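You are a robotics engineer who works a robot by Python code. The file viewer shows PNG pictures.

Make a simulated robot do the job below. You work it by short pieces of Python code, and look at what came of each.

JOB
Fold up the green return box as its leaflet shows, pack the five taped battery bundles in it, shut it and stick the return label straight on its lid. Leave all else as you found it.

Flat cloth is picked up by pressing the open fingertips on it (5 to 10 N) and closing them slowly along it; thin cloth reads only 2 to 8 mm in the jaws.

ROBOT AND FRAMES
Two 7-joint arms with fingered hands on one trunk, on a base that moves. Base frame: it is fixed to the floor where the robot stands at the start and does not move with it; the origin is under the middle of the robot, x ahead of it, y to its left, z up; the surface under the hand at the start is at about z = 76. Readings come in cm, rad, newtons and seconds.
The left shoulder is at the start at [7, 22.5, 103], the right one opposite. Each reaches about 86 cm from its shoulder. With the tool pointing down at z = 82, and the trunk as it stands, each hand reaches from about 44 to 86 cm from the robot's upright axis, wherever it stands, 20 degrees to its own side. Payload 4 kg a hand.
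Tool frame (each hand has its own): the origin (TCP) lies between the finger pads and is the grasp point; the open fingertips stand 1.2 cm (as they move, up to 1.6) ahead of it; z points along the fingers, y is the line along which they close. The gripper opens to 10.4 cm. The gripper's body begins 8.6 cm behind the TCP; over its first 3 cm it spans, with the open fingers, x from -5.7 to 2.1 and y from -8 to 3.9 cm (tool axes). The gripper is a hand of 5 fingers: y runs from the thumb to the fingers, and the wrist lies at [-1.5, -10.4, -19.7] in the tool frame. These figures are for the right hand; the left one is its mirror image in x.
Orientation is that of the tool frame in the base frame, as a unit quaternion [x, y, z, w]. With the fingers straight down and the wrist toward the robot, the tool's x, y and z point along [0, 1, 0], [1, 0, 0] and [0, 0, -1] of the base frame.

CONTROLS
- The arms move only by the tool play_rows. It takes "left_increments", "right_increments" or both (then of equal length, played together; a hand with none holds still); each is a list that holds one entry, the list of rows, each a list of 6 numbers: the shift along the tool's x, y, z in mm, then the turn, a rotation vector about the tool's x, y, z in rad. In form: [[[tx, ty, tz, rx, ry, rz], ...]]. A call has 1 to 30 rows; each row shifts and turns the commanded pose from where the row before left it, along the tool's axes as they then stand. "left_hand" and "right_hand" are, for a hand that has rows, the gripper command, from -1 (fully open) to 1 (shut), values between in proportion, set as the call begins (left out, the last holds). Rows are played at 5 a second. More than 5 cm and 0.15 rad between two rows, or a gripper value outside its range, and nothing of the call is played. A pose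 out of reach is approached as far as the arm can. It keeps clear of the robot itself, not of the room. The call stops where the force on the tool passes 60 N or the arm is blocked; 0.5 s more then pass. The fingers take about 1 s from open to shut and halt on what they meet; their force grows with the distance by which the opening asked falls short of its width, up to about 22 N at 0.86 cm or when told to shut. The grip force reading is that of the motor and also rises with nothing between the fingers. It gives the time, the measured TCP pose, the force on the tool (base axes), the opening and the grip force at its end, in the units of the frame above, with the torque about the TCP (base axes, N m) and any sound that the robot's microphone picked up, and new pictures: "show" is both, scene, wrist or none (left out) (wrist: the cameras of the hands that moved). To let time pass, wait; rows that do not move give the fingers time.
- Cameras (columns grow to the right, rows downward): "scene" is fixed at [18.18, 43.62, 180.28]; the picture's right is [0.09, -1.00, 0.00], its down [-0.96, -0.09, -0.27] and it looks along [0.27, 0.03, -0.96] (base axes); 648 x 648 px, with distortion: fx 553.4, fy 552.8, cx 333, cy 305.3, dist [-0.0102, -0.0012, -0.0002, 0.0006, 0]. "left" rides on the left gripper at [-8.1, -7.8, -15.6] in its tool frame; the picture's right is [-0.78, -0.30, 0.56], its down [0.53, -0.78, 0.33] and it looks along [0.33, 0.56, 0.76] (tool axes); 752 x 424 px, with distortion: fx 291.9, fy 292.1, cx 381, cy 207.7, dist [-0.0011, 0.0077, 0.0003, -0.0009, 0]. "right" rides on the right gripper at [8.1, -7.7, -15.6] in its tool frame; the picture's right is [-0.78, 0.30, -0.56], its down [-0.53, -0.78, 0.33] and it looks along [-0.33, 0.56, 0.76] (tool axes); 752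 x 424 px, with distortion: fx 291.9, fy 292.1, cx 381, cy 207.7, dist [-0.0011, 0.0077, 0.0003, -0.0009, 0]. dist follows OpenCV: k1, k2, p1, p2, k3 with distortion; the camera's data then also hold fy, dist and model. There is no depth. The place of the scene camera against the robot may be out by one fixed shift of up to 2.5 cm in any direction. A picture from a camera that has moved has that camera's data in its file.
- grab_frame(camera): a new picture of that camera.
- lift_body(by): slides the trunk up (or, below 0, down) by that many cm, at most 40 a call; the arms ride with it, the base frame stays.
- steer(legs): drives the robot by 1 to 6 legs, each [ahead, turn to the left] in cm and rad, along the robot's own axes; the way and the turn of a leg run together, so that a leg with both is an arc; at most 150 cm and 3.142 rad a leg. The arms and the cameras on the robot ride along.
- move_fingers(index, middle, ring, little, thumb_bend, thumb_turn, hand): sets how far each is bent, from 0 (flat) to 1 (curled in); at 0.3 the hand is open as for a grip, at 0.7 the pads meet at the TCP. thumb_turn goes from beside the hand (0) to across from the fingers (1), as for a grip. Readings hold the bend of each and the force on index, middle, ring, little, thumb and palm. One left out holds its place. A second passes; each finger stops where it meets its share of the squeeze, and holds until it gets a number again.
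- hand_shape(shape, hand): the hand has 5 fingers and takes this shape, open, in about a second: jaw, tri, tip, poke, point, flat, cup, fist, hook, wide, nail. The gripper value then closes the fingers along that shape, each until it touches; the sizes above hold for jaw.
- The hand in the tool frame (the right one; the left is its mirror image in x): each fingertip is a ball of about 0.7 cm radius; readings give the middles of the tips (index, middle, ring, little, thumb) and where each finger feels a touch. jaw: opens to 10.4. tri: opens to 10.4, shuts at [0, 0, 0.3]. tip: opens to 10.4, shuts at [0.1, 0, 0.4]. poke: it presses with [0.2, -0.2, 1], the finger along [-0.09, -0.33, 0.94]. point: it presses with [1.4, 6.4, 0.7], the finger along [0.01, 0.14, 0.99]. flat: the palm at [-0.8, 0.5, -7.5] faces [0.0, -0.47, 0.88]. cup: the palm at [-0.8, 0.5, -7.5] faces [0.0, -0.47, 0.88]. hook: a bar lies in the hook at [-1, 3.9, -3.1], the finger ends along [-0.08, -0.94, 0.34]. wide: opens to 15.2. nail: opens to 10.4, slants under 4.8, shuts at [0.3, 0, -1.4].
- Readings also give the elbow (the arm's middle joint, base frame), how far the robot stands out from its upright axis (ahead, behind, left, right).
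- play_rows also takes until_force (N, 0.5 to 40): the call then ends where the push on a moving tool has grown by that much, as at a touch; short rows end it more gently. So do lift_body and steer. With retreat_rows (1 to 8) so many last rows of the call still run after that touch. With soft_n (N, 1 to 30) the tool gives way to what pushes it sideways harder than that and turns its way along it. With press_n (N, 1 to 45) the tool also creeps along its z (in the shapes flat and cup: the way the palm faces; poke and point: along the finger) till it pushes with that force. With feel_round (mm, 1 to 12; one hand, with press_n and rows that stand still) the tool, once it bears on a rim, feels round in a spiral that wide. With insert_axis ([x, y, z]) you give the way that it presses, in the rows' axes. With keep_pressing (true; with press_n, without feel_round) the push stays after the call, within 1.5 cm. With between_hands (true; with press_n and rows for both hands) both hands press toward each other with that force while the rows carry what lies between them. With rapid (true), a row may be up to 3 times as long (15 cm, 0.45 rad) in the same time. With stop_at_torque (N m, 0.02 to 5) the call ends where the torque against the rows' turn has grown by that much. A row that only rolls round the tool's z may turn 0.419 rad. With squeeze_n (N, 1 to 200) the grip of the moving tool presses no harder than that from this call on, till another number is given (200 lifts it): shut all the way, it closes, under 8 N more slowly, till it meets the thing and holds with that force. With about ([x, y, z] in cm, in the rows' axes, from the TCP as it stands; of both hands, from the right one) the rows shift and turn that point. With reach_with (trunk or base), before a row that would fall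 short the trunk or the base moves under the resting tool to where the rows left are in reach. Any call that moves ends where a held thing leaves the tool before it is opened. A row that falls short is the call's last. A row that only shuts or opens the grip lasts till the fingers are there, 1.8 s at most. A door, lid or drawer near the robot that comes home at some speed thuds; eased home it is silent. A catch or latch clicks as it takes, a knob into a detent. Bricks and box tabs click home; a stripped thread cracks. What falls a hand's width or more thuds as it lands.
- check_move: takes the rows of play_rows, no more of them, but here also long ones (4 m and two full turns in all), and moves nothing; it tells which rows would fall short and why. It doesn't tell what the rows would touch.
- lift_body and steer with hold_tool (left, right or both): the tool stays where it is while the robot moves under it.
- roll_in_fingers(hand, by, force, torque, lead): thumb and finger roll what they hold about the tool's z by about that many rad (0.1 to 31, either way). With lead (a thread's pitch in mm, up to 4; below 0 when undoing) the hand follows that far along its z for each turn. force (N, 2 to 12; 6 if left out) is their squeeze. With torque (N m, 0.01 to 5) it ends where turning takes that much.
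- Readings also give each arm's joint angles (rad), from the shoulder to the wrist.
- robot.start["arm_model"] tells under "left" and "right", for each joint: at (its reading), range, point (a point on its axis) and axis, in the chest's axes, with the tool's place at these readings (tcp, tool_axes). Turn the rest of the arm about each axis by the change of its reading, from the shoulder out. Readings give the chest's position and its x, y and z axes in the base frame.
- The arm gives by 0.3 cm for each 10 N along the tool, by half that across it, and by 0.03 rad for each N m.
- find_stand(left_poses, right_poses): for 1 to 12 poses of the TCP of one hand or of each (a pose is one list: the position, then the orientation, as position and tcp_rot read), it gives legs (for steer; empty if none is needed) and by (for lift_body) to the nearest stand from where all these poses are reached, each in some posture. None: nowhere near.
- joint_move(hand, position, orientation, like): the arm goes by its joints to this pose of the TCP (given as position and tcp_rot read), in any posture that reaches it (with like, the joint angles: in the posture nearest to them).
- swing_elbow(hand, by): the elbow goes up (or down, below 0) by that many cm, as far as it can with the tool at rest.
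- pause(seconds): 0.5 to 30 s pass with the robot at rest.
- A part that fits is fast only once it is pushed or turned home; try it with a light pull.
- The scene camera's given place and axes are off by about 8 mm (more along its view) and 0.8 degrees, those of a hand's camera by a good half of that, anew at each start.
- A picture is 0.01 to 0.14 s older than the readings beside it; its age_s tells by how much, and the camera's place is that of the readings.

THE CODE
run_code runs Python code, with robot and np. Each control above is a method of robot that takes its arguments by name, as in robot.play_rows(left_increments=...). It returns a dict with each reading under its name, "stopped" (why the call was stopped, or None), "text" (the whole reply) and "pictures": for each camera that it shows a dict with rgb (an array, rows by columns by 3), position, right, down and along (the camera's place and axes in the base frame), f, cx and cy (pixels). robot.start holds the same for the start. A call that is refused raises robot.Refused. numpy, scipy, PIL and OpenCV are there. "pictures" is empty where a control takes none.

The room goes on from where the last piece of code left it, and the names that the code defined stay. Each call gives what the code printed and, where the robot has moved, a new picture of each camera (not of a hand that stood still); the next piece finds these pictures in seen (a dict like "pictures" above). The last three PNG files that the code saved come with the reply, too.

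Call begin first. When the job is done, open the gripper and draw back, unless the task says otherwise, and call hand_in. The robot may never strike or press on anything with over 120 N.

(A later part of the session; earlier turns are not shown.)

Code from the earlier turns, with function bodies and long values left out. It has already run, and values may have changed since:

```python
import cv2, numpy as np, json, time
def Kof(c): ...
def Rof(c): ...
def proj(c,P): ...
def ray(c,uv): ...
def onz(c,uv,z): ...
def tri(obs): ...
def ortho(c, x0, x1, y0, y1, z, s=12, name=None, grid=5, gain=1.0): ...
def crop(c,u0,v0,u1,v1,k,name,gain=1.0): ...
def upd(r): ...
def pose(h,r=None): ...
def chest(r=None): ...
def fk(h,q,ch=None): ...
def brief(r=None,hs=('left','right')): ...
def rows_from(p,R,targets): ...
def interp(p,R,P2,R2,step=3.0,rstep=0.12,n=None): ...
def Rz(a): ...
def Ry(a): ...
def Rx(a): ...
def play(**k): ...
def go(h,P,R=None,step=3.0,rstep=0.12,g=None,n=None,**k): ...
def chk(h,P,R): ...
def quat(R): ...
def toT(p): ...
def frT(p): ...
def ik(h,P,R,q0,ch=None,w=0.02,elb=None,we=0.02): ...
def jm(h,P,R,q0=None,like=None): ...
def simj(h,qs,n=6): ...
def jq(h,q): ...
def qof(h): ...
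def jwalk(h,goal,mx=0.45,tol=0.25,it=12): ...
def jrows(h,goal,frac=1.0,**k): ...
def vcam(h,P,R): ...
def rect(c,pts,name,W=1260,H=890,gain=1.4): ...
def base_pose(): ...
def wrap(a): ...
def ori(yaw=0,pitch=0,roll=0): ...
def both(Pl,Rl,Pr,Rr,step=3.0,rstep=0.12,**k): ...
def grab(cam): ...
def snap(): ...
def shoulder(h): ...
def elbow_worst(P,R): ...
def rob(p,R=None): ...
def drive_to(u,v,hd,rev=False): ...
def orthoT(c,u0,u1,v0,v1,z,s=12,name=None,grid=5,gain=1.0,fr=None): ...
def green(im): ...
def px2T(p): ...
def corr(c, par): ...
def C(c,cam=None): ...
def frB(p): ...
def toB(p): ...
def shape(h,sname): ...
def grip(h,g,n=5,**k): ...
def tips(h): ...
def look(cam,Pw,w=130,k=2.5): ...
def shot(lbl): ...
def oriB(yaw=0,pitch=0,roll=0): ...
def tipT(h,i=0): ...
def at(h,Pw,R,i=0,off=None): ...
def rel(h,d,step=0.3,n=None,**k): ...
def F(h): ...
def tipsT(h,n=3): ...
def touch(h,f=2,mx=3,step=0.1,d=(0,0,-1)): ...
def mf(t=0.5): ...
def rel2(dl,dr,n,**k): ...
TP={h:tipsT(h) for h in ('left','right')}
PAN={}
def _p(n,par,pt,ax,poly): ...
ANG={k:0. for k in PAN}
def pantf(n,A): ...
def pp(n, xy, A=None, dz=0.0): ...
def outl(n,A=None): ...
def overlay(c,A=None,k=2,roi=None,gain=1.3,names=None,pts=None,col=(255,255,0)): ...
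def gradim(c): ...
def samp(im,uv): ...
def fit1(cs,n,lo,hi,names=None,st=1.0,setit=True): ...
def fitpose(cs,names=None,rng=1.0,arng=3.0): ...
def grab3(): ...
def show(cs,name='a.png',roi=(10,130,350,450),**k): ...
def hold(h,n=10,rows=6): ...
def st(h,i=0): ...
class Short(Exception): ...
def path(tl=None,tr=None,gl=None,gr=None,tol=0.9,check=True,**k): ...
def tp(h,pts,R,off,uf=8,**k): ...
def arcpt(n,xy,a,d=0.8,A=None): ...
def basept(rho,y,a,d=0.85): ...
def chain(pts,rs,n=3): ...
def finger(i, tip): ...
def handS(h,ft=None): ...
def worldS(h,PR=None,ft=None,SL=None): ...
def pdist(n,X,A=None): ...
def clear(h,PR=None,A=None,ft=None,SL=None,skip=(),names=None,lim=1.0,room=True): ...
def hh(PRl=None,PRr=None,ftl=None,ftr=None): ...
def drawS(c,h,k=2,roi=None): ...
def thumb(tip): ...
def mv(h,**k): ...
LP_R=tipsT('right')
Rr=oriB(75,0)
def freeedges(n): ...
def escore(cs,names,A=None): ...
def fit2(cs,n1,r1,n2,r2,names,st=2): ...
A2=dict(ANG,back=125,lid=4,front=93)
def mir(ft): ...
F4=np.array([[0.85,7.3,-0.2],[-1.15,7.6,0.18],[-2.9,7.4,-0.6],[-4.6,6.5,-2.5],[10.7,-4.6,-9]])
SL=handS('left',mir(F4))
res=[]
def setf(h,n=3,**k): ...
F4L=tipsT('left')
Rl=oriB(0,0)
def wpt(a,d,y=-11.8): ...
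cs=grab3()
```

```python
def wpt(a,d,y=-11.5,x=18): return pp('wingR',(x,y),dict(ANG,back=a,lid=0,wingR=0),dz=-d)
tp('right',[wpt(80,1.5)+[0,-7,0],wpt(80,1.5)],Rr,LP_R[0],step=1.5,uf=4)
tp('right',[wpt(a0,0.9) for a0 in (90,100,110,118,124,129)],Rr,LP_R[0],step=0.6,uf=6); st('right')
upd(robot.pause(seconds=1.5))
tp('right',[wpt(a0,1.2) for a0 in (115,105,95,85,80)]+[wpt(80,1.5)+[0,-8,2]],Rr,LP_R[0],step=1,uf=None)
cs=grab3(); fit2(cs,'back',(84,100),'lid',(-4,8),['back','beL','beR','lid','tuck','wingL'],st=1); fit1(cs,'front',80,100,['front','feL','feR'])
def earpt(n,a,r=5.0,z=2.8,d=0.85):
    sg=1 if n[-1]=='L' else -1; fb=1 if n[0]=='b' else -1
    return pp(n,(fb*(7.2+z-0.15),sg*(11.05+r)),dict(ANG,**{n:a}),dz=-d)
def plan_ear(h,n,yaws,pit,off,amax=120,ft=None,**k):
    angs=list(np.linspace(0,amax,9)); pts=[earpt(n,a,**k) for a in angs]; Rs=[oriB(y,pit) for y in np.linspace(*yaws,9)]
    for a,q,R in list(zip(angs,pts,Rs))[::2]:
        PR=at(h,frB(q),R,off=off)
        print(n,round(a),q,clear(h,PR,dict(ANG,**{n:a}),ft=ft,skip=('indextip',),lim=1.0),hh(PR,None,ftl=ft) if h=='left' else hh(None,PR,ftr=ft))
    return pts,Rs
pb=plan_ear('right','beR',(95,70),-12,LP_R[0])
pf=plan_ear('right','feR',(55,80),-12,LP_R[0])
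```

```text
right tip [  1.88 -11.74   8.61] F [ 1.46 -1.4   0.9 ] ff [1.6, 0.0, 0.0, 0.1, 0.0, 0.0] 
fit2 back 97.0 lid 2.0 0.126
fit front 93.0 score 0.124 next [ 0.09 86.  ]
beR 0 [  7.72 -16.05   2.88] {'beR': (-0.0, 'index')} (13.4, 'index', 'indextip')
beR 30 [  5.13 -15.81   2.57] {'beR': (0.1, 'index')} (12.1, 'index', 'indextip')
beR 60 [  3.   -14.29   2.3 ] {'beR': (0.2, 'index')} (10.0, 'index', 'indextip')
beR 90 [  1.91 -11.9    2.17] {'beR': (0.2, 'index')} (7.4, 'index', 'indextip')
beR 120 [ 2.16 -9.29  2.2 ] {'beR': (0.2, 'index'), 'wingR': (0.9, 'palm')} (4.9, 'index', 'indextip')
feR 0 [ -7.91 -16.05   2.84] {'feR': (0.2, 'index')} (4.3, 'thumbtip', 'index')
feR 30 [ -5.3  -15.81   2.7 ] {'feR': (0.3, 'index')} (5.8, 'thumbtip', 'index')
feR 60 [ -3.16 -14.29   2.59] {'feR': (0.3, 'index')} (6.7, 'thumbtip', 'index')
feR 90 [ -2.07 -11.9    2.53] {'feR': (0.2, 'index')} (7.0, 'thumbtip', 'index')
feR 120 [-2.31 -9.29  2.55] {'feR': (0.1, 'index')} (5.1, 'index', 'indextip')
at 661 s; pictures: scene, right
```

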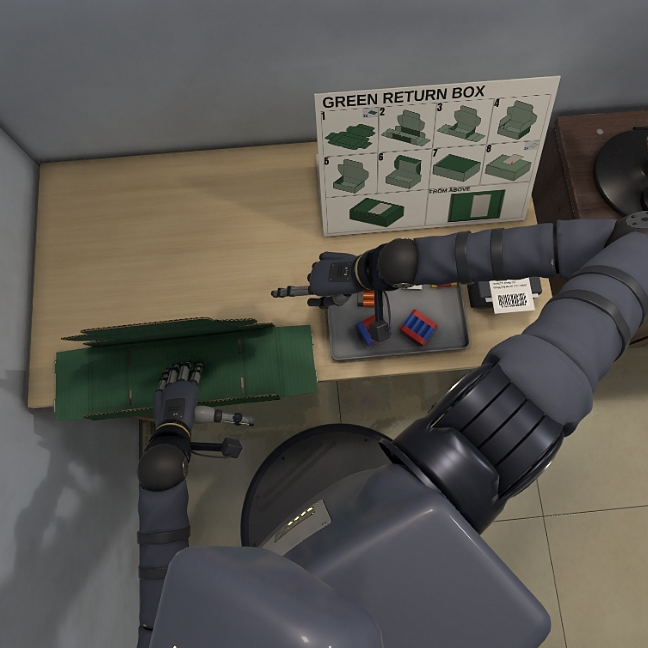

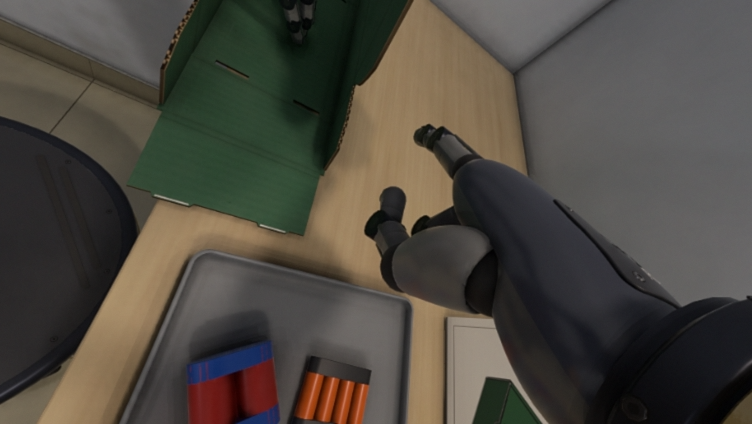

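```python
BL=['back','beL','beR','lid','tuck','wingL']
Rr=oriB(100,0)
def push_back(a):
    b=ANG['back']
    tp('right',[wpt(b,-2.0,-19.5,21)],Rr,LP_R[0],step=1.5,uf=None)
    tp('right',[wpt(b,-2.0,-12,21)]+[wpt(x,-1.1,-12,21) for x in np.linspace(b,a,5)],Rr,LP_R[0],step=0.7,uf=5); st('right')
    tp('right',[wpt(x,-1.5,-12,21) for x in np.linspace(a,b,4)]+[wpt(b,-2,-19.5,21)],Rr,LP_R[0],step=1,uf=None)
    cs=grab3(); fit2(cs,'back',(72,100),'lid',(-6,6),BL,st=1); return cs
print(clear('right',at('right',frB(wpt(97,-2,-12,21)),Rr,off=LP_R[0])),clear('right',at('right',frB(wpt(60,-1.1,-12,21)),Rr,off=LP_R[0]),dict(ANG,back=60)))
cs=push_back(68)
```

```text
{'wingR': (-0.7, 'index')} {'wingR': (0.1, 'indextip')}
right tip [ 11.46 -12.21  13.2 ] F [-1.06 -0.2   0.  ] ff [0.6, 0.1, 0.0, 0.0, 0.0, 0.0] 
fit2 back 80.0 lid 1.0 0.227
at 673 s; pictures: scene, right
```

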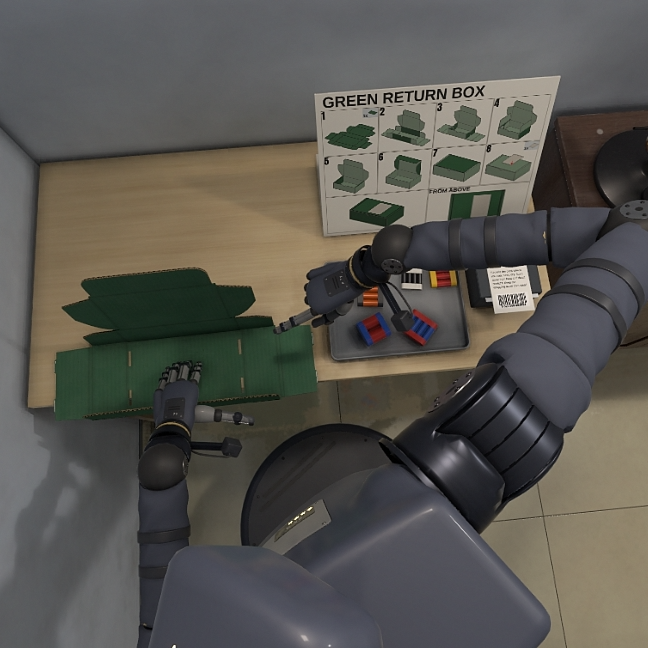

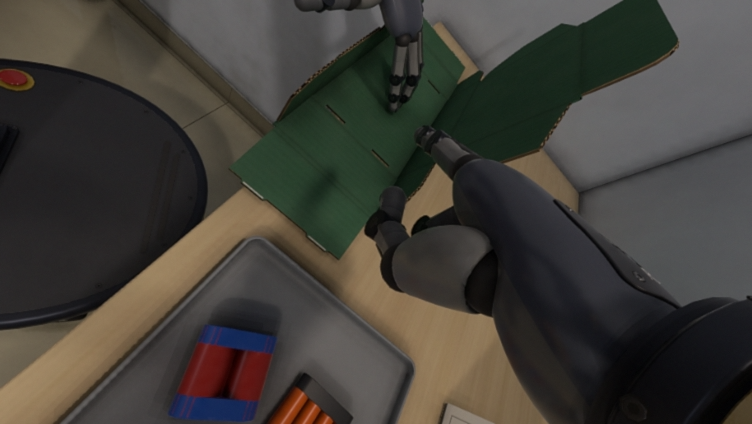

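```python
Rr=oriB(75,0)
tp('right',[wpt(72,1.5)+[0,-8,2]],Rr,LP_R[0],step=1.5,uf=None)
tp('right',[wpt(72,1.5)],Rr,LP_R[0],step=1.5,uf=4)
tp('right',[wpt(a0,0.9) for a0 in (82,92,102,110,116,120)],Rr,LP_R[0],step=0.6,uf=6); st('right')
upd(robot.pause(seconds=1.5))
tp('right',[wpt(a0,1.2) for a0 in (110,100,90,80,75)]+[wpt(75,1.5)+[0,-8,2]],Rr,LP_R[0],step=1,uf=None)
upd(robot.pause(seconds=3))
cs=grab3(); fit2(cs,'back',(78,98),'lid',(-4,6),BL,st=1)
pts,Rs=plan_ear('right','beR',(95,70),-12,LP_R[0])
if 82<=ANG['back']<=92:
    tp('right',[pts[0]+[1.2,-4,4],pts[0]+[1.0,0,0]],Rs[0],LP_R[0],step=1.5,uf=4)
    tp('right',pts[:5],Rs[:5],LP_R[0],step=0.6,uf=5); st('right')
    tp('right',pts[5:],Rs[5:],LP_R[0],step=0.6,uf=5); st('right')
    upd(robot.pause(seconds=1))
    tp('right',[pts[6],pts[4],pts[4]+[0,-2,3]],Rs[-1],LP_R[0],step=1,uf=None)
    cs=grab3(); fit1(cs,'beR',60,120); show(cs)
```

```text
right tip [  2.55 -10.98  10.18] F [-0.14  0.84 -0.4 ] ff [0.7, 0.0, 0.0, 0.0, 0.0, 0.1] 
fit2 back 95.0 lid 2.0 0.136
beR 0 [  7.82 -16.05   2.86] {'beR': (-0.1, 'index')} (13.1, 'index', 'indextip')
beR 30 [  5.21 -15.81   2.64] {'beR': (0.0, 'index')} (11.8, 'index', 'indextip')
beR 60 [  3.08 -14.29   2.45] {'beR': (0.1, 'index')} (9.7, 'index', 'indextip')
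beR 90 [  1.99 -11.9    2.35] {'beR': (0.1, 'index')} (7.1, 'index', 'indextip')
beR 120 [ 2.23 -9.29  2.38] {'beR': (0.1, 'index'), 'wingR': (1.0, 'palm')} (4.7, 'index', 'indextip')
at 692 s; pictures: scene, right
```

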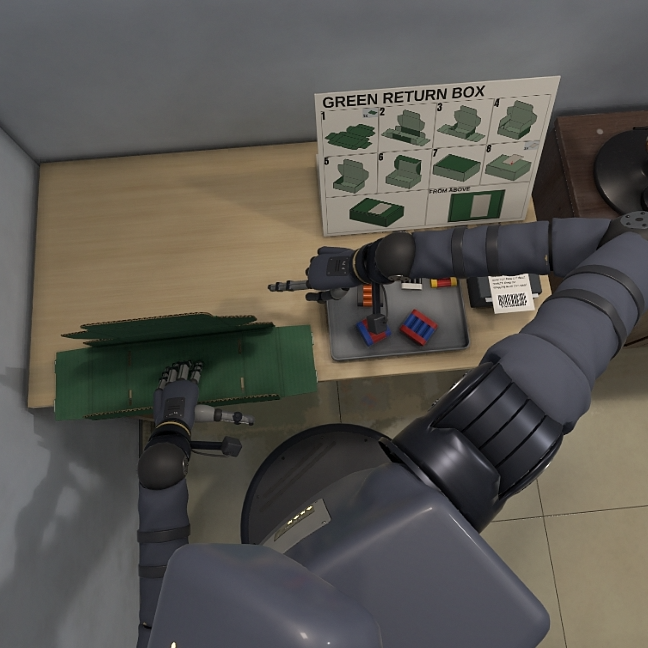

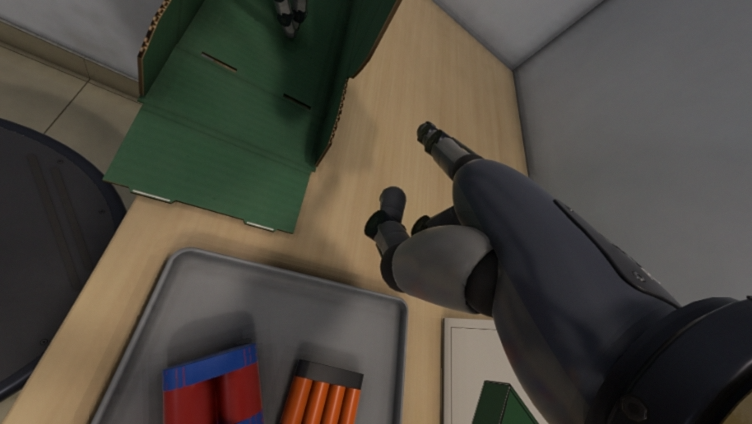

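```python
LP_R=tipsT('right'); print(LP_R[0])
Rr=oriB(100,0)
cs=push_back(76)
upd(robot.pause(seconds=5)); cs=grab3(); fit2(cs,'back',(78,98),'lid',(-4,6),BL,st=1); show(cs)
```

```text
[ 1.2   9.92 -2.68]
right tip [  9.56 -11.87  13.76] F [ 0.25  0.77 -0.3 ] ff [0.2, 0.0, 0.0, 0.0, 0.0, 0.1] 
fit2 back 82.0 lid -1.0 0.201
fit2 back 82.0 lid -1.0 0.203
at 710 s; pictures: scene, right, a.png
```

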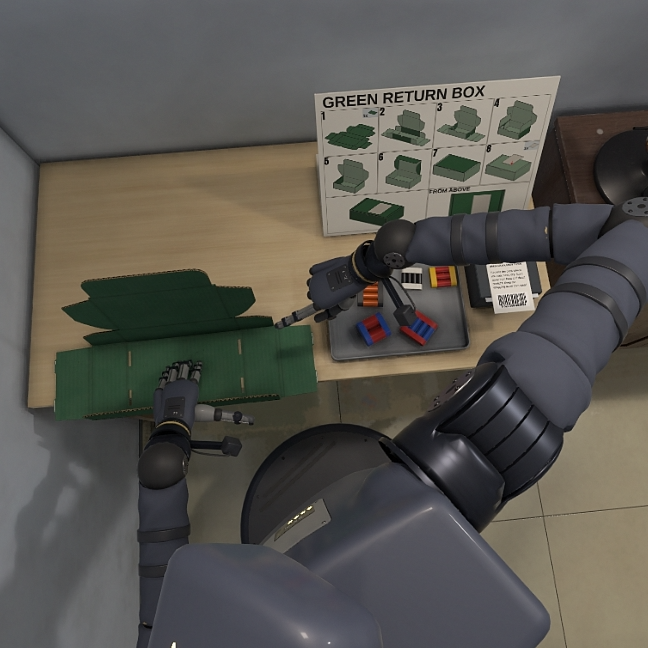

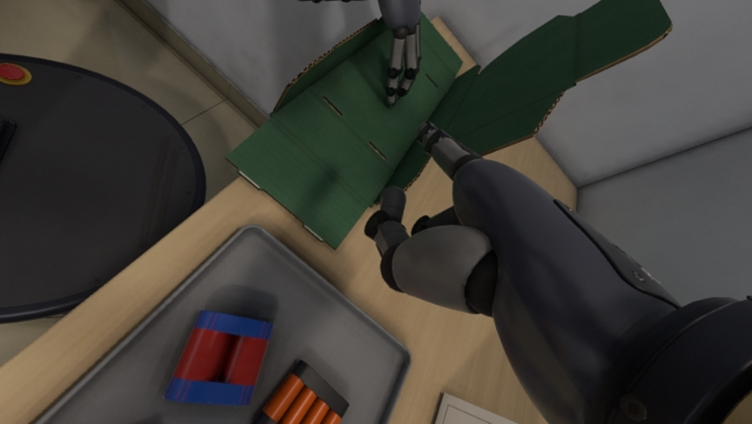

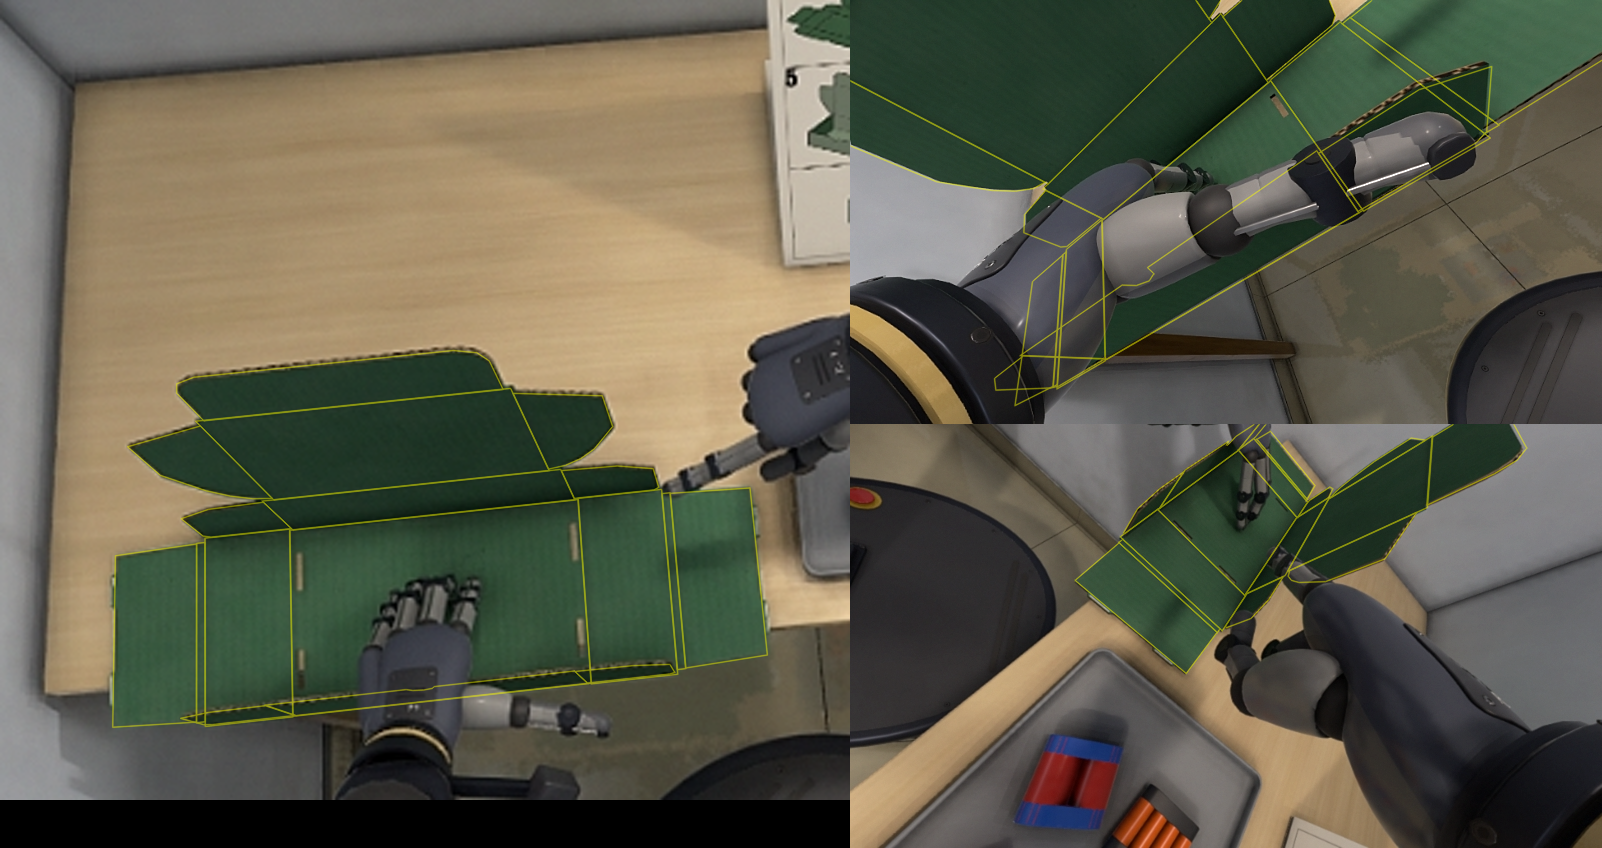

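```python
def do_ear(h,n,pts,Rs,off,appr,out):
    tp(h,[pts[0]+np.array(q) for q in appr],Rs[0],off,step=1.5,uf=4)
    tp(h,pts[:5],Rs[:5],off,step=0.6,uf=5); st(h)
    tp(h,pts[5:],Rs[5:],off,step=0.6,uf=5); st(h)
    upd(robot.pause(seconds=1))
    tp(h,[pts[6],pts[5],pts[5]+np.array(out)],Rs[-1],off,step=1,uf=None)
ANG['back']=86
pts,Rs=plan_ear('right','beR',(95,70),-12,LP_R[0])
tp('right',[(10.5,-21,10)],Rs[0],LP_R[0],step=1.5,uf=4)
do_ear('right','beR',pts,Rs,LP_R[0],[(1.6,-3,2),(1.4,0,0)],(-1,-4,4))
cs=grab3(); fit2(cs,'back',(78,98),'lid',(-4,6),['back','beL','lid','tuck','wingL'],st=1); fit1(cs,'beR',60,120); show(cs)
```

```text
beR 0 [  8.23 -16.05   2.73] {'beR': (-0.1, 'index')} (13.7, 'index', 'indextip')
beR 30 [  5.63 -15.81   2.92] {'beR': (0.2, 'index')} (12.3, 'index', 'indextip')
beR 60 [  3.49 -14.29   3.07] {'beR': (0.4, 'index')} (10.2, 'index', 'indextip')
beR 90 [  2.4  -11.9    3.14] {'beR': (0.5, 'index')} (7.6, 'index', 'indextip')
beR 120 [ 2.64 -9.29  3.13] {'beR': (0.5, 'index')} (5.1, 'index', 'indextip')
right tip [  4.04 -14.2    3.38] F [ 0.64 -1.45  0.1 ] ff [0.7, 0.0, 0.0, 0.0, 0.0, 0.0] 
right tip [ 1.84 -9.16  2.95] F [-0.06 -0.29  0.4 ] ff [0.7, 0.0, 0.0, 0.0, 0.1, 0.0] 
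fit2 back 83.0 lid 1.0 0.136
fit beR 84.0 score 0.275 next [ 0.22 91.  ]
at 730 s; pictures: scene, right, a.png
```

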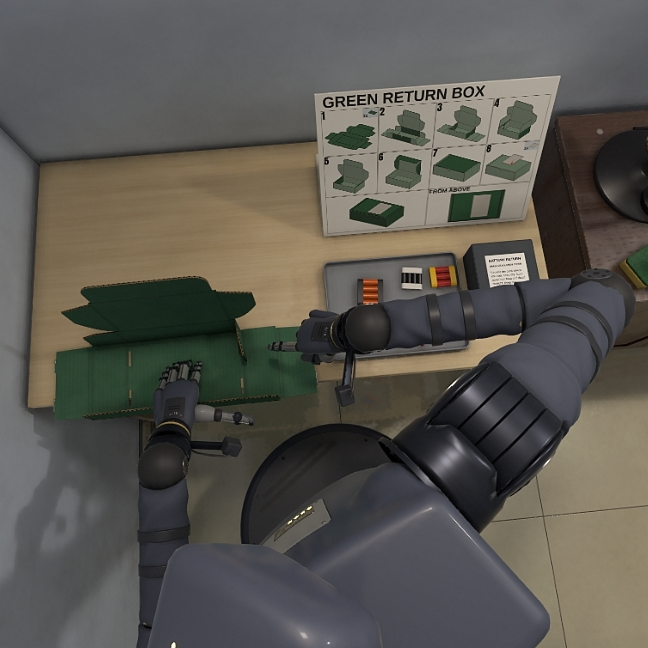

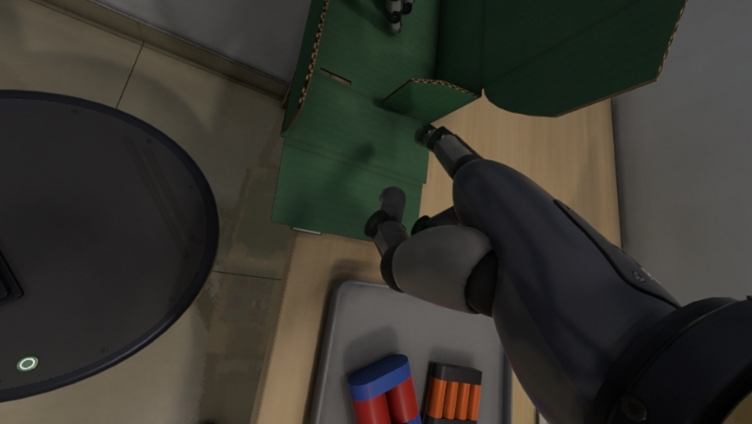

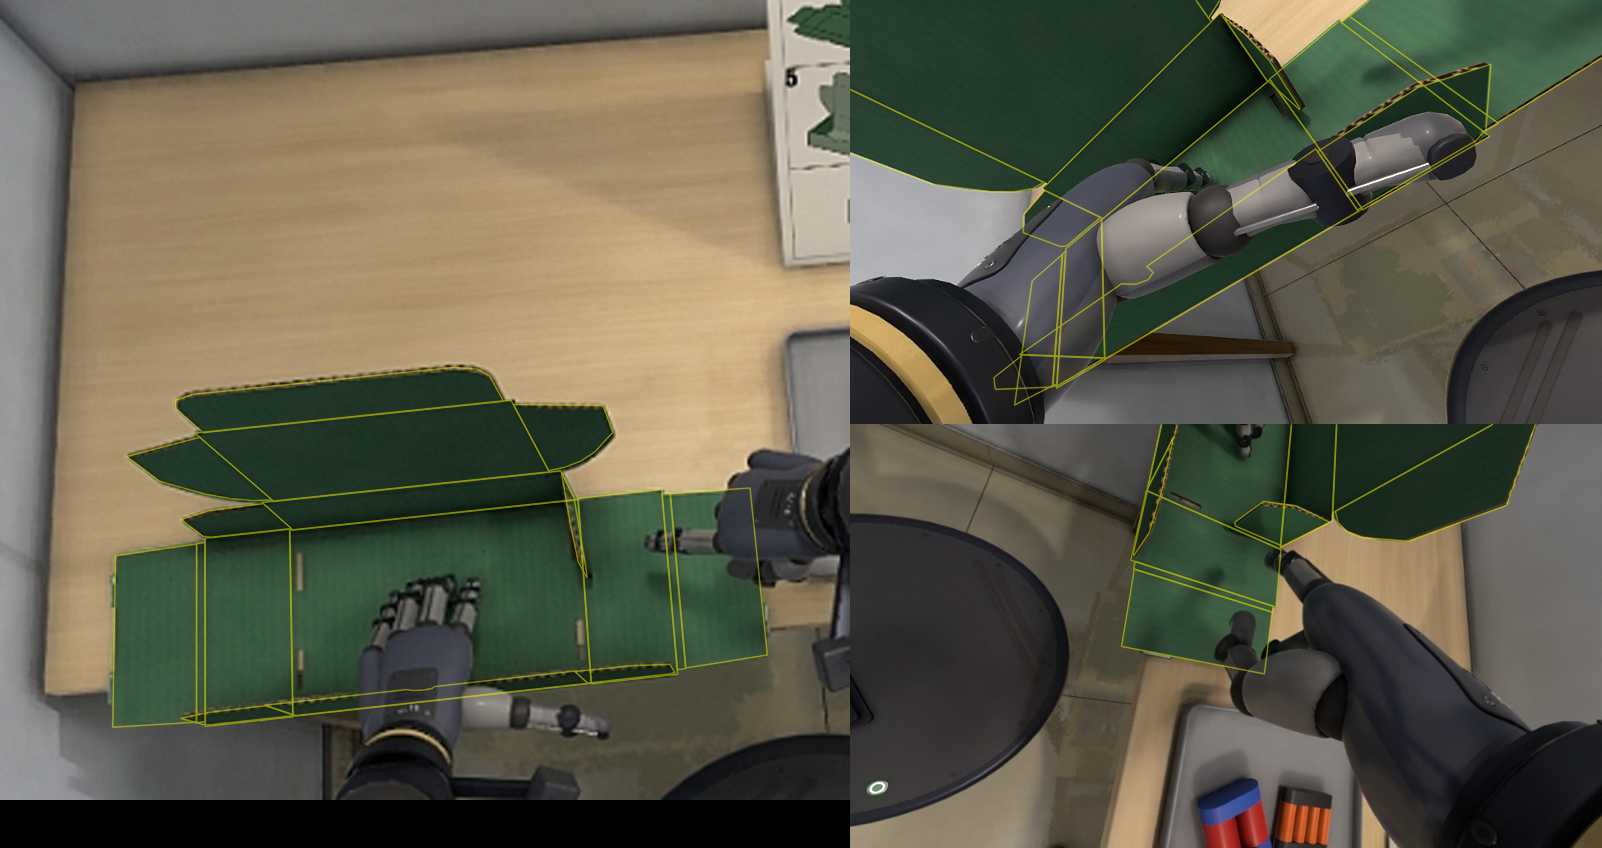

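```python
pts,Rs=plan_ear('right','feR',(55,80),-12,LP_R[0],amax=122)
tp('right',[(0,-22,9),(-9.5,-22,8)],[oriB(65,-12),Rs[0]],LP_R[0],step=1.5,uf=4)
do_ear('right','feR',pts,Rs,LP_R[0],[(-1.6,-3,1.5),(-1.2,0,0)],(1,-5,5))
cs=grab3(); fit1(cs,'front',80,100,['front','feL']); fit1(cs,'feR',60,120); fit1(cs,'beR',60,120); show(cs)
```

```text
feR 0 [ -7.91 -16.05   2.84] {'feR': (0.4, 'index')} (4.5, 'thumbtip', 'index')
feR 30 [ -5.26 -15.79   2.7 ] {'feR': (0.6, 'index')} (5.9, 'thumbtip', 'index')
feR 61 [ -3.11 -14.22   2.59] {'feR': (0.7, 'index')} (6.8, 'thumbtip', 'index')
feR 92 [ -2.05 -11.77   2.53] {'feR': (0.7, 'index')} (7.0, 'thumbtip', 'index')
feR 122 [-2.38 -9.12  2.55] {'feR': (0.5, 'index')} (5.5, 'index', 'indextip')
right tip [ -3.73 -15.06   1.97] F [-0.78 -0.87 -1.1 ] ff [0.8, 0.0, 0.0, 0.0, 0.0, 0.1] 
right tip [-3.15 -9.31  2.68] F [ 0.16 -0.74  0.9 ] ff [0.9, 0.0, 0.0, 0.0, 0.1, 0.0] 
fit front 89.0 score 0.077 next [ 0.05 97.  ]
fit feR 83.0 score 0.255 next [ 0.18 92.  ]
fit beR 84.0 score 0.268 next [ 0.22 91.  ]
at 753 s; pictures: scene, right, a.png
```

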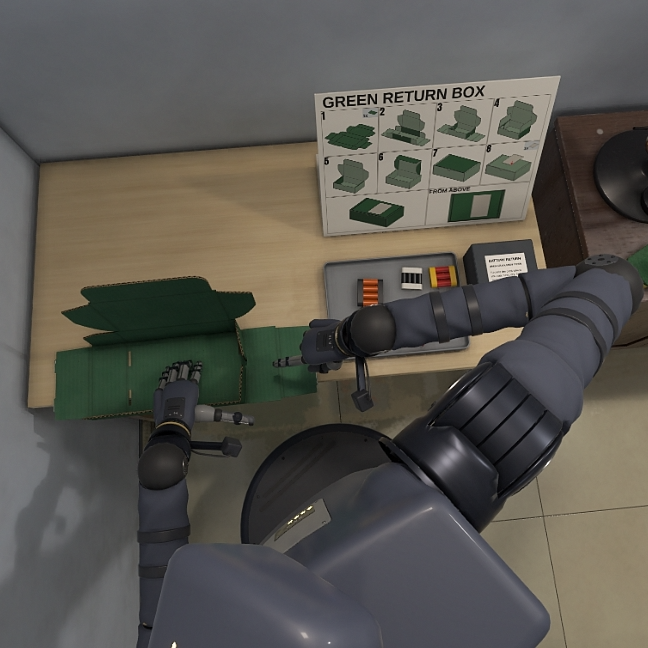

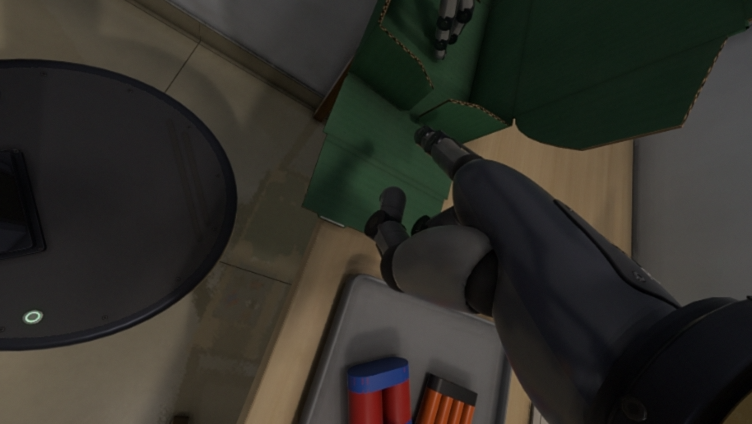

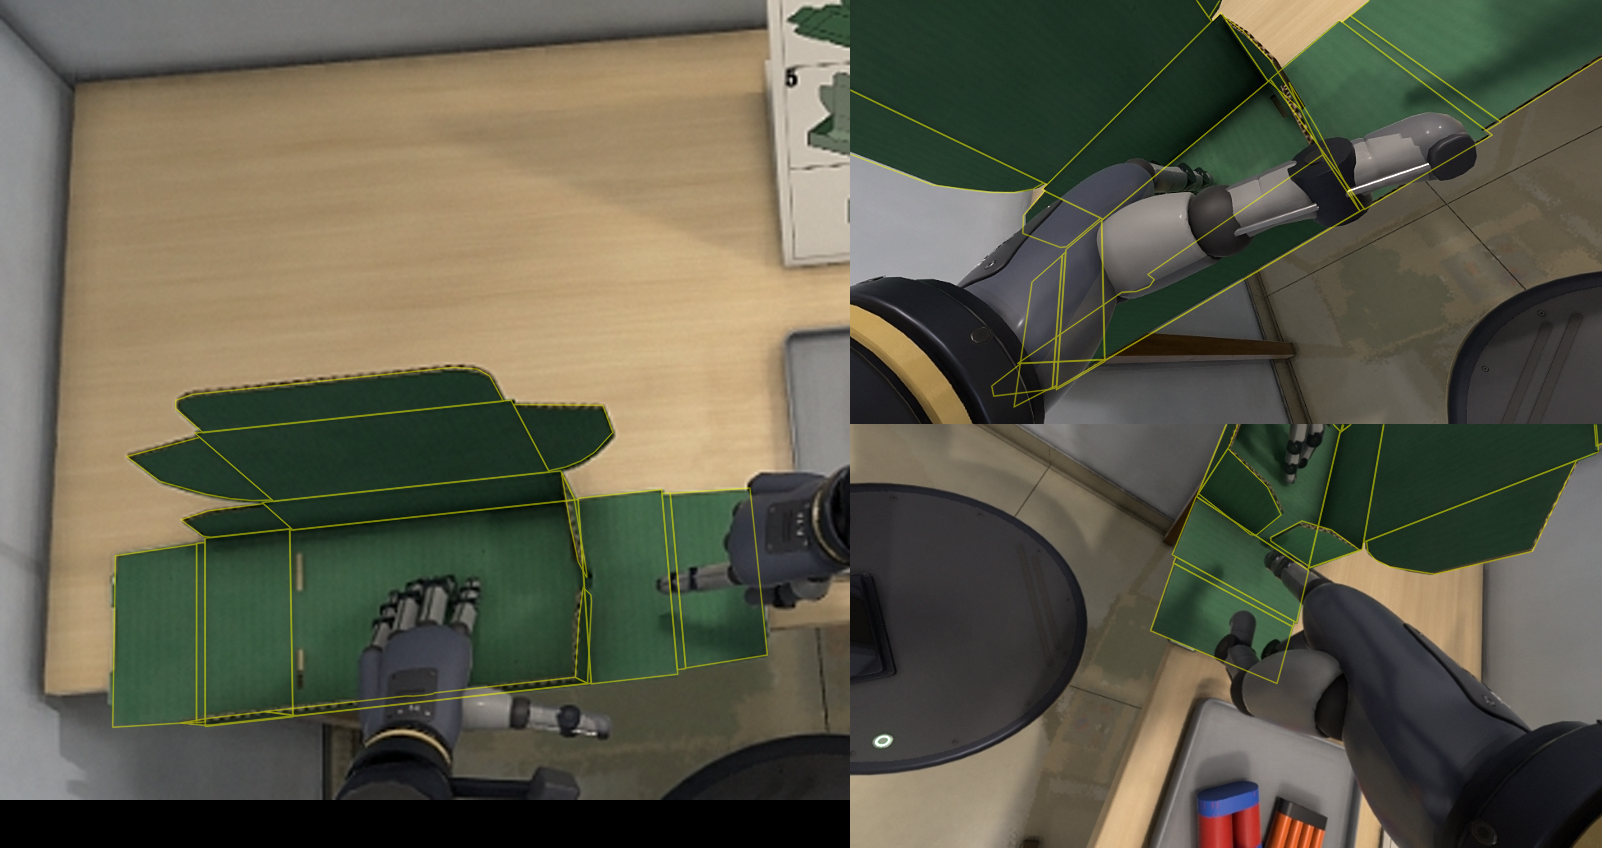

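```python
PT_R=TP['right']; PT_L=TP['left']; LP_L=mir(LP_R)
def mincl(c): return min([v[0] for v in c.values()]+[9])
SLr=handS('right',PT_R); res=[]
for yaw in (30,45,60,75):
    for pit in (-30,-20,-10,0):
        for x in (0,2,3.5):
            for y in (-4,-2,0):
                c=clear('right',at('right',frB([x,y,0.9]),oriB(yaw,pit),off=PT_R[0]),SL=SLr,names=[n for n in PAN if n!='base'],lim=9,room=False)
                res.append((mincl(c),yaw,pit,x,y,sorted(c.items(),key=lambda t:t[1][0])[:2]))
for t in sorted(res,key=lambda t:-t[0])[:5]: print(t)
for nm,ft in (('point',PT_L),('long',LP_L)):
    SLl=handS('left',ft)
    for n in ('beL','feL'):
        print(nm,n)
        for a in (0,30,60,90,122):
            res=[]
            for yaw in range(-70,31,10):
                for pit in (-40,-30,-20,-10,0):
                    PR=at('left',frB(earpt(n,a,r=5.4,z=3.3)),oriB(yaw,pit),off=ft[0])
                    c=clear('left',PR,dict(ANG,**{n:a}),SL=SLl,skip=('indextip',),names=[n,'front','feL','wingL','lid','tuck','back'],lim=9)
                    if 'wallL' in c: c['wallL']=(c['wallL'][0]-1.5,c['wallL'][1])
                    c2={k:v for k,v in c.items() if not(k==n and v[1]=='index' and v[0]>-0.1)}
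                    res.append((round(mincl(c2),1),yaw,pit))
            print('  ',a,sorted(res,key=lambda t:-t[0])[:5])
```

```text
(3.1, 30, -20, 2, 0, [('lid', (3.1, 'little')), ('front', (3.2, 'thumb'))])
(2.7, 30, -10, 3.5, 0, [('back', (2.7, 'index')), ('lid', (2.9, 'little'))])
(2.6, 30, 0, 3.5, 0, [('front', (2.6, 'thumb')), ('beR', (2.8, 'little'))])
(2.6, 45, -10, 2, 0, [('lid', (2.6, 'little')), ('beR', (2.9, 'little'))])
(2.5, 45, -30, 0, -2, [('front', (2.5, 'thumb')), ('lid', (2.5, 'little'))])
point beL
   0 [(0.6, -30, -20), (0.6, -20, -20), (0.6, -10, -20), (0.5, 0, -20), (0.4, 10, -20)]
   30 [(2.4, 20, -20), (2.4, 30, -20), (2.3, 10, -20), (2.2, 0, -20), (2.1, -10, -20)]
   60 [(3.9, 20, -10), (3.7, 30, -10), (3.5, 30, -20), (3.4, 20, -20), (3.3, 10, -20)]
   90 [(4.0, 20, -20), (4.0, 30, -20), (3.8, 10, -20), (3.6, 30, -30), (3.4, 20, -30)]
   122 [(3.7, 30, -20), (3.1, 30, -30), (3.0, 20, -10), (2.9, 30, -10), (2.4, -30, 0)]
point feL
   0 [(-0.2, -10, 0), (-0.2, 0, 0), (-0.2, 10, 0), (-0.2, 20, 0), (-0.2, 30, 0)]
   30 [(-0.1, 20, 0), (-0.1, 30, 0), (-0.2, -20, 0), (-0.2, -10, 0), (-0.2, 0, 0)]
   60 [(-0.1, -20, 0), (-0.1, -10, 0), (-0.1, 0, 0), (-0.1, 10, 0), (-0.1, 20, -10)]
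   90 [(3.0, 30, -40), (2.8, 20, -40), (2.6, 10, -40), (2.0, 30, -30), (1.7, 20, -30)]
   122 [(2.4, 10, -40), (2.3, 20, -40), (2.2, -30, -40), (2.2, -20, -40), (2.2, -10, -40)]
long beL
   0 [(-0.5, -70, -40), (-0.5, -60, -40), (-0.6, -50, -40), (-0.6, -40, -40), (-0.7, -30, -40)]
   30 [(-0.2, -70, -40), (-0.3, -60, -40), (-0.3, -50, -40), (-0.4, -40, -40), (-0.5, -40, -30)]
   60 [(1.0, -50, -30), (0.4, -60, -30), (0.1, -70, -30), (-0.1, -70, -40), (-0.1, -60, -40)]
   90 [(3.6, -50, -30), (3.6, -30, -40), (3.5, -40, -40), (3.3, -20, -40), (2.9, -60, -30)]
   122 [(3.5, -30, -40), (3.3, 10, -40), (3.3, 20, -40), (3.2, -20, -40), (3.2, 30, -40)]
long feL
   0 [(4.7, 0, -20), (4.7, 0, -10), (4.7, 0, 0), (4.6, 0, -40), (4.6, 0, -30)]
   30 [(3.7, -20, -40), (3.7, -10, -40), (3.7, -10, -30), (3.7, 0, -40), (3.7, 0, -30)]
   60 [(3.6, -70, -40), (3.6, -60, -40), (3.6, -50, -40), (3.6, -40, -40), (3.6, -30, -40)]
   90 [(3.6, -70, -40), (3.6, -60, -40), (3.6, -50, -40), (3.6, -50, -30), (3.3, -40, -30)]
   122 [(3.1, -70, -30), (3.0, -70, -40), (2.5, -60, -20), (2.2, -60, -40), (2.2, -60, -30)]
at 753 s; pictures: none, as the robot has not moved
```

```python
rel('left',[0,0,2],step=0.4); rel('left',[0,0,8],step=2)
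go('left',frB([-8,12,13]),oriB(-10,-10))
shape('left','point'); shape('right','point'); upd(robot.pause(seconds=2))
PT_L=tipsT('left'); PT_R=tipsT('right'); print(PT_L[0],PT_R[0])
Rh=oriB(35,-18)
tp('right',[(0,-16,13),(2,-1,11)],[oriB(55,-15),Rh],PT_R[0],step=2,uf=None)
tp('right',[(2,-1,1.8)],Rh,PT_R[0],step=1.5,uf=4); print(touch('right',3)); hold('right',10)
cs=grab3(); fitpose(cs,rng=0.4,arng=1.5); fit2(cs,'back',(78,98),'lid',(-4,6),BL,st=1)
pts,Rs=plan_ear('left','beL',(-15,0),-20,PT_L[0],amax=122,r=5.5,z=3.2)
for q in [pts[0]+[1.0,2.2,6],pts[0]+[1.0,2.2,0],pts[0]+[1.0,0,0]]: print(q,clear('left',at('left',frB(q),Rs[0],off=PT_L[0]),lim=2))
```

```text
[-1.26  5.83  0.29] [ 1.41  6.21 -0.06]
True
hold right None [-1.1 -2.9 10.9] [11.0, 0.1, 0.1, 0.0, 0.1, 0.1]
pose shift [-0.01 -0.07 -0.16] score 0.153 T [  3.89 -31.36   0.  ] yaw -0.2
fit2 back 84.0 lid 0.0 0.145
beL 0 [ 8.36 16.55  3.09] {'beL': (0.1, 'index'), 'wingL': (0.2, 'palm')} (10.8, 'cam', 'cam')
beL 30 [ 5.47 16.22  3.4 ] {'beL': (0.1, 'index')} (8.7, 'cam', 'cam')
beL 61 [ 3.14 14.46  3.64] {'beL': (0.0, 'index')} (5.9, 'cam', 'cam')
beL 92 [ 2.03 11.76  3.76] {'beL': (-0.1, 'index')} (3.1, 'cam', 'cam')
beL 122 [2.43 8.86 3.72] {'beL': (-0.3, 'index')} (1.8, 'cam', 'cam')
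[ 9.36 18.75  9.09] {'wallL': (2.1, 'wrist')}
[ 9.36 18.75  3.09] {'beL': (1.2, 'indextip'), 'wallL': (2.1, 'wrist')}
[ 9.36 16.55  3.09] {'beL': (0.3, 'thumbtip'), 'wingL': (-0.1, 'palm')}
at 778 s; pictures: scene, right, left
```

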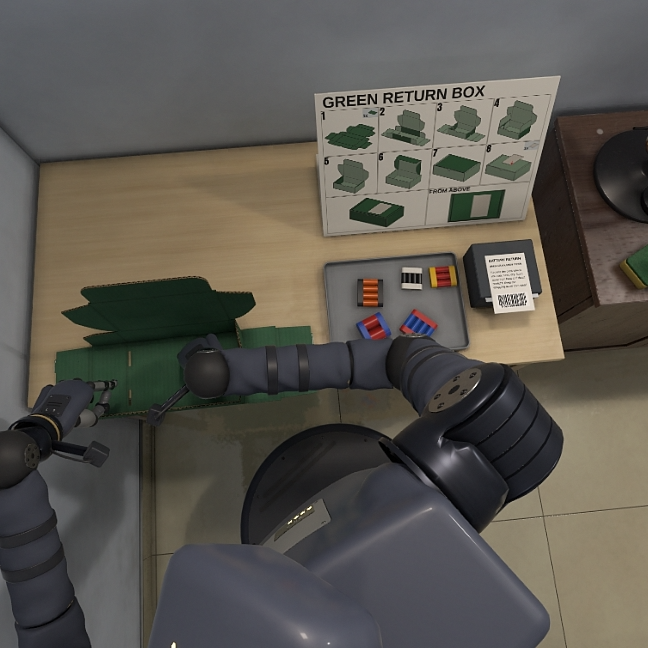

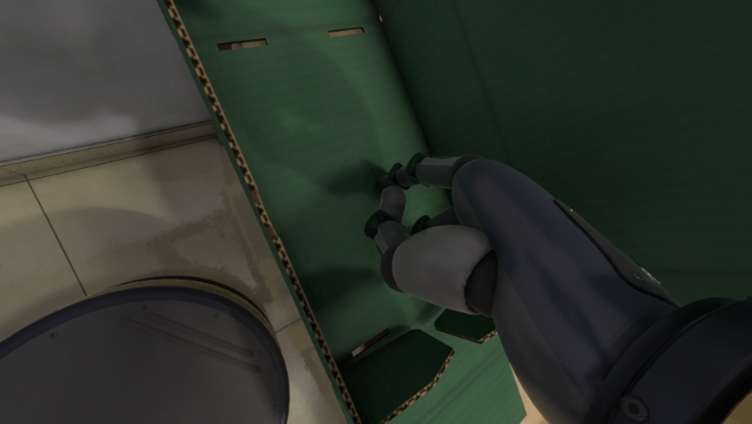

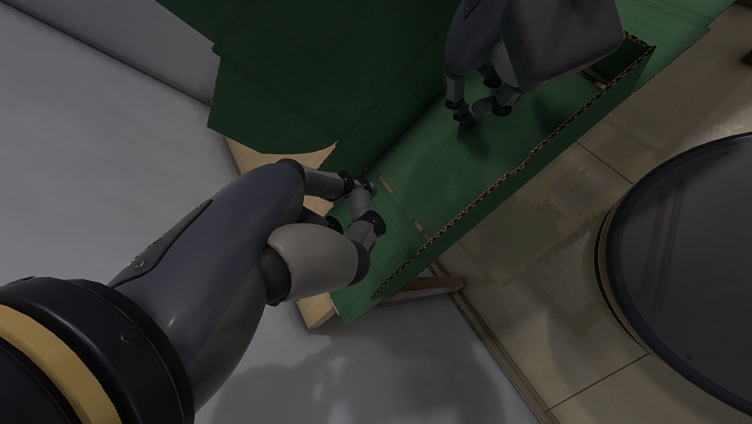

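```python
pts,Rs=plan_ear('left','beL',(-5,-32),-20,PT_L[0],amax=122,r=5.6,z=3.2,d=0.95)
ap=[pts[0]+[-3,2,9],pts[0]+[0.6,2.0,6],pts[0]+[0.6,2.0,0.2],pts[0]+[0.6,0,0]]
for q in ap: print(q,clear('left',at('left',frB(q),Rs[0],off=PT_L[0]),lim=2))
tp('left',ap[:1],Rs[0],PT_L[0],step=1.5,uf=4)
do_ear('left','beL',pts,Rs,PT_L[0],[q-pts[0] for q in ap[1:]],(-1,2,7))
cs=grab3(); fit2(cs,'back',(78,98),'lid',(-4,6),['back','lid','tuck','wingL','wingR'],st=1); fit1(cs,'beL',60,120); show(cs)
```

```text
beL 0 [ 8.46 16.65  3.08] {'beL': (0.2, 'index'), 'wingL': (0.2, 'palm')} (10.5, 'cam', 'cam')
beL 30 [ 5.51 16.36  3.39] {'beL': (0.2, 'index')} (8.9, 'cam', 'cam')
beL 61 [ 3.11 14.6   3.65] {'beL': (0.0, 'index')} (7.2, 'cam', 'cam')
beL 92 [ 1.93 11.85  3.77] {'beL': (-0.3, 'index')} (5.5, 'cam', 'cam')
beL 122 [2.3  8.89 3.73] {'beL': (-0.5, 'index')} (3.9, 'cam', 'cam')
[ 5.46 18.65 12.08] {}
[ 9.06 18.65  9.08] {'wingL': (1.8, 'thumbtip')}
[ 9.06 18.65  3.28] {'beL': (0.9, 'indextip'), 'wingL': (1.9, 'palm')}
[ 9.06 16.65  3.08] {'beL': (0.3, 'thumbtip'), 'wingL': (-0.1, 'palm')}
elbow swung to [-25.9  -20.27  27.39]
left tip [ 3.66 14.33  3.67] F [0.84 0.66 0.2 ] ff [1.0, 0.1, 0.0, 0.0, 0.0, 0.0] 
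left tip [2.78 8.55 4.  ] F [0.14 1.81 0.5 ] ff [1.0, 0.1, 0.0, 0.0, 0.1, 0.1] 
elbow swung to [-27.02 -24.08  24.86]
fit2 back 89.0 lid -1.0 0.134
fit beL 93.0 score 0.249 next [ 0.17 86.  ]
at 806 s; pictures: scene, right, left, a.png
```

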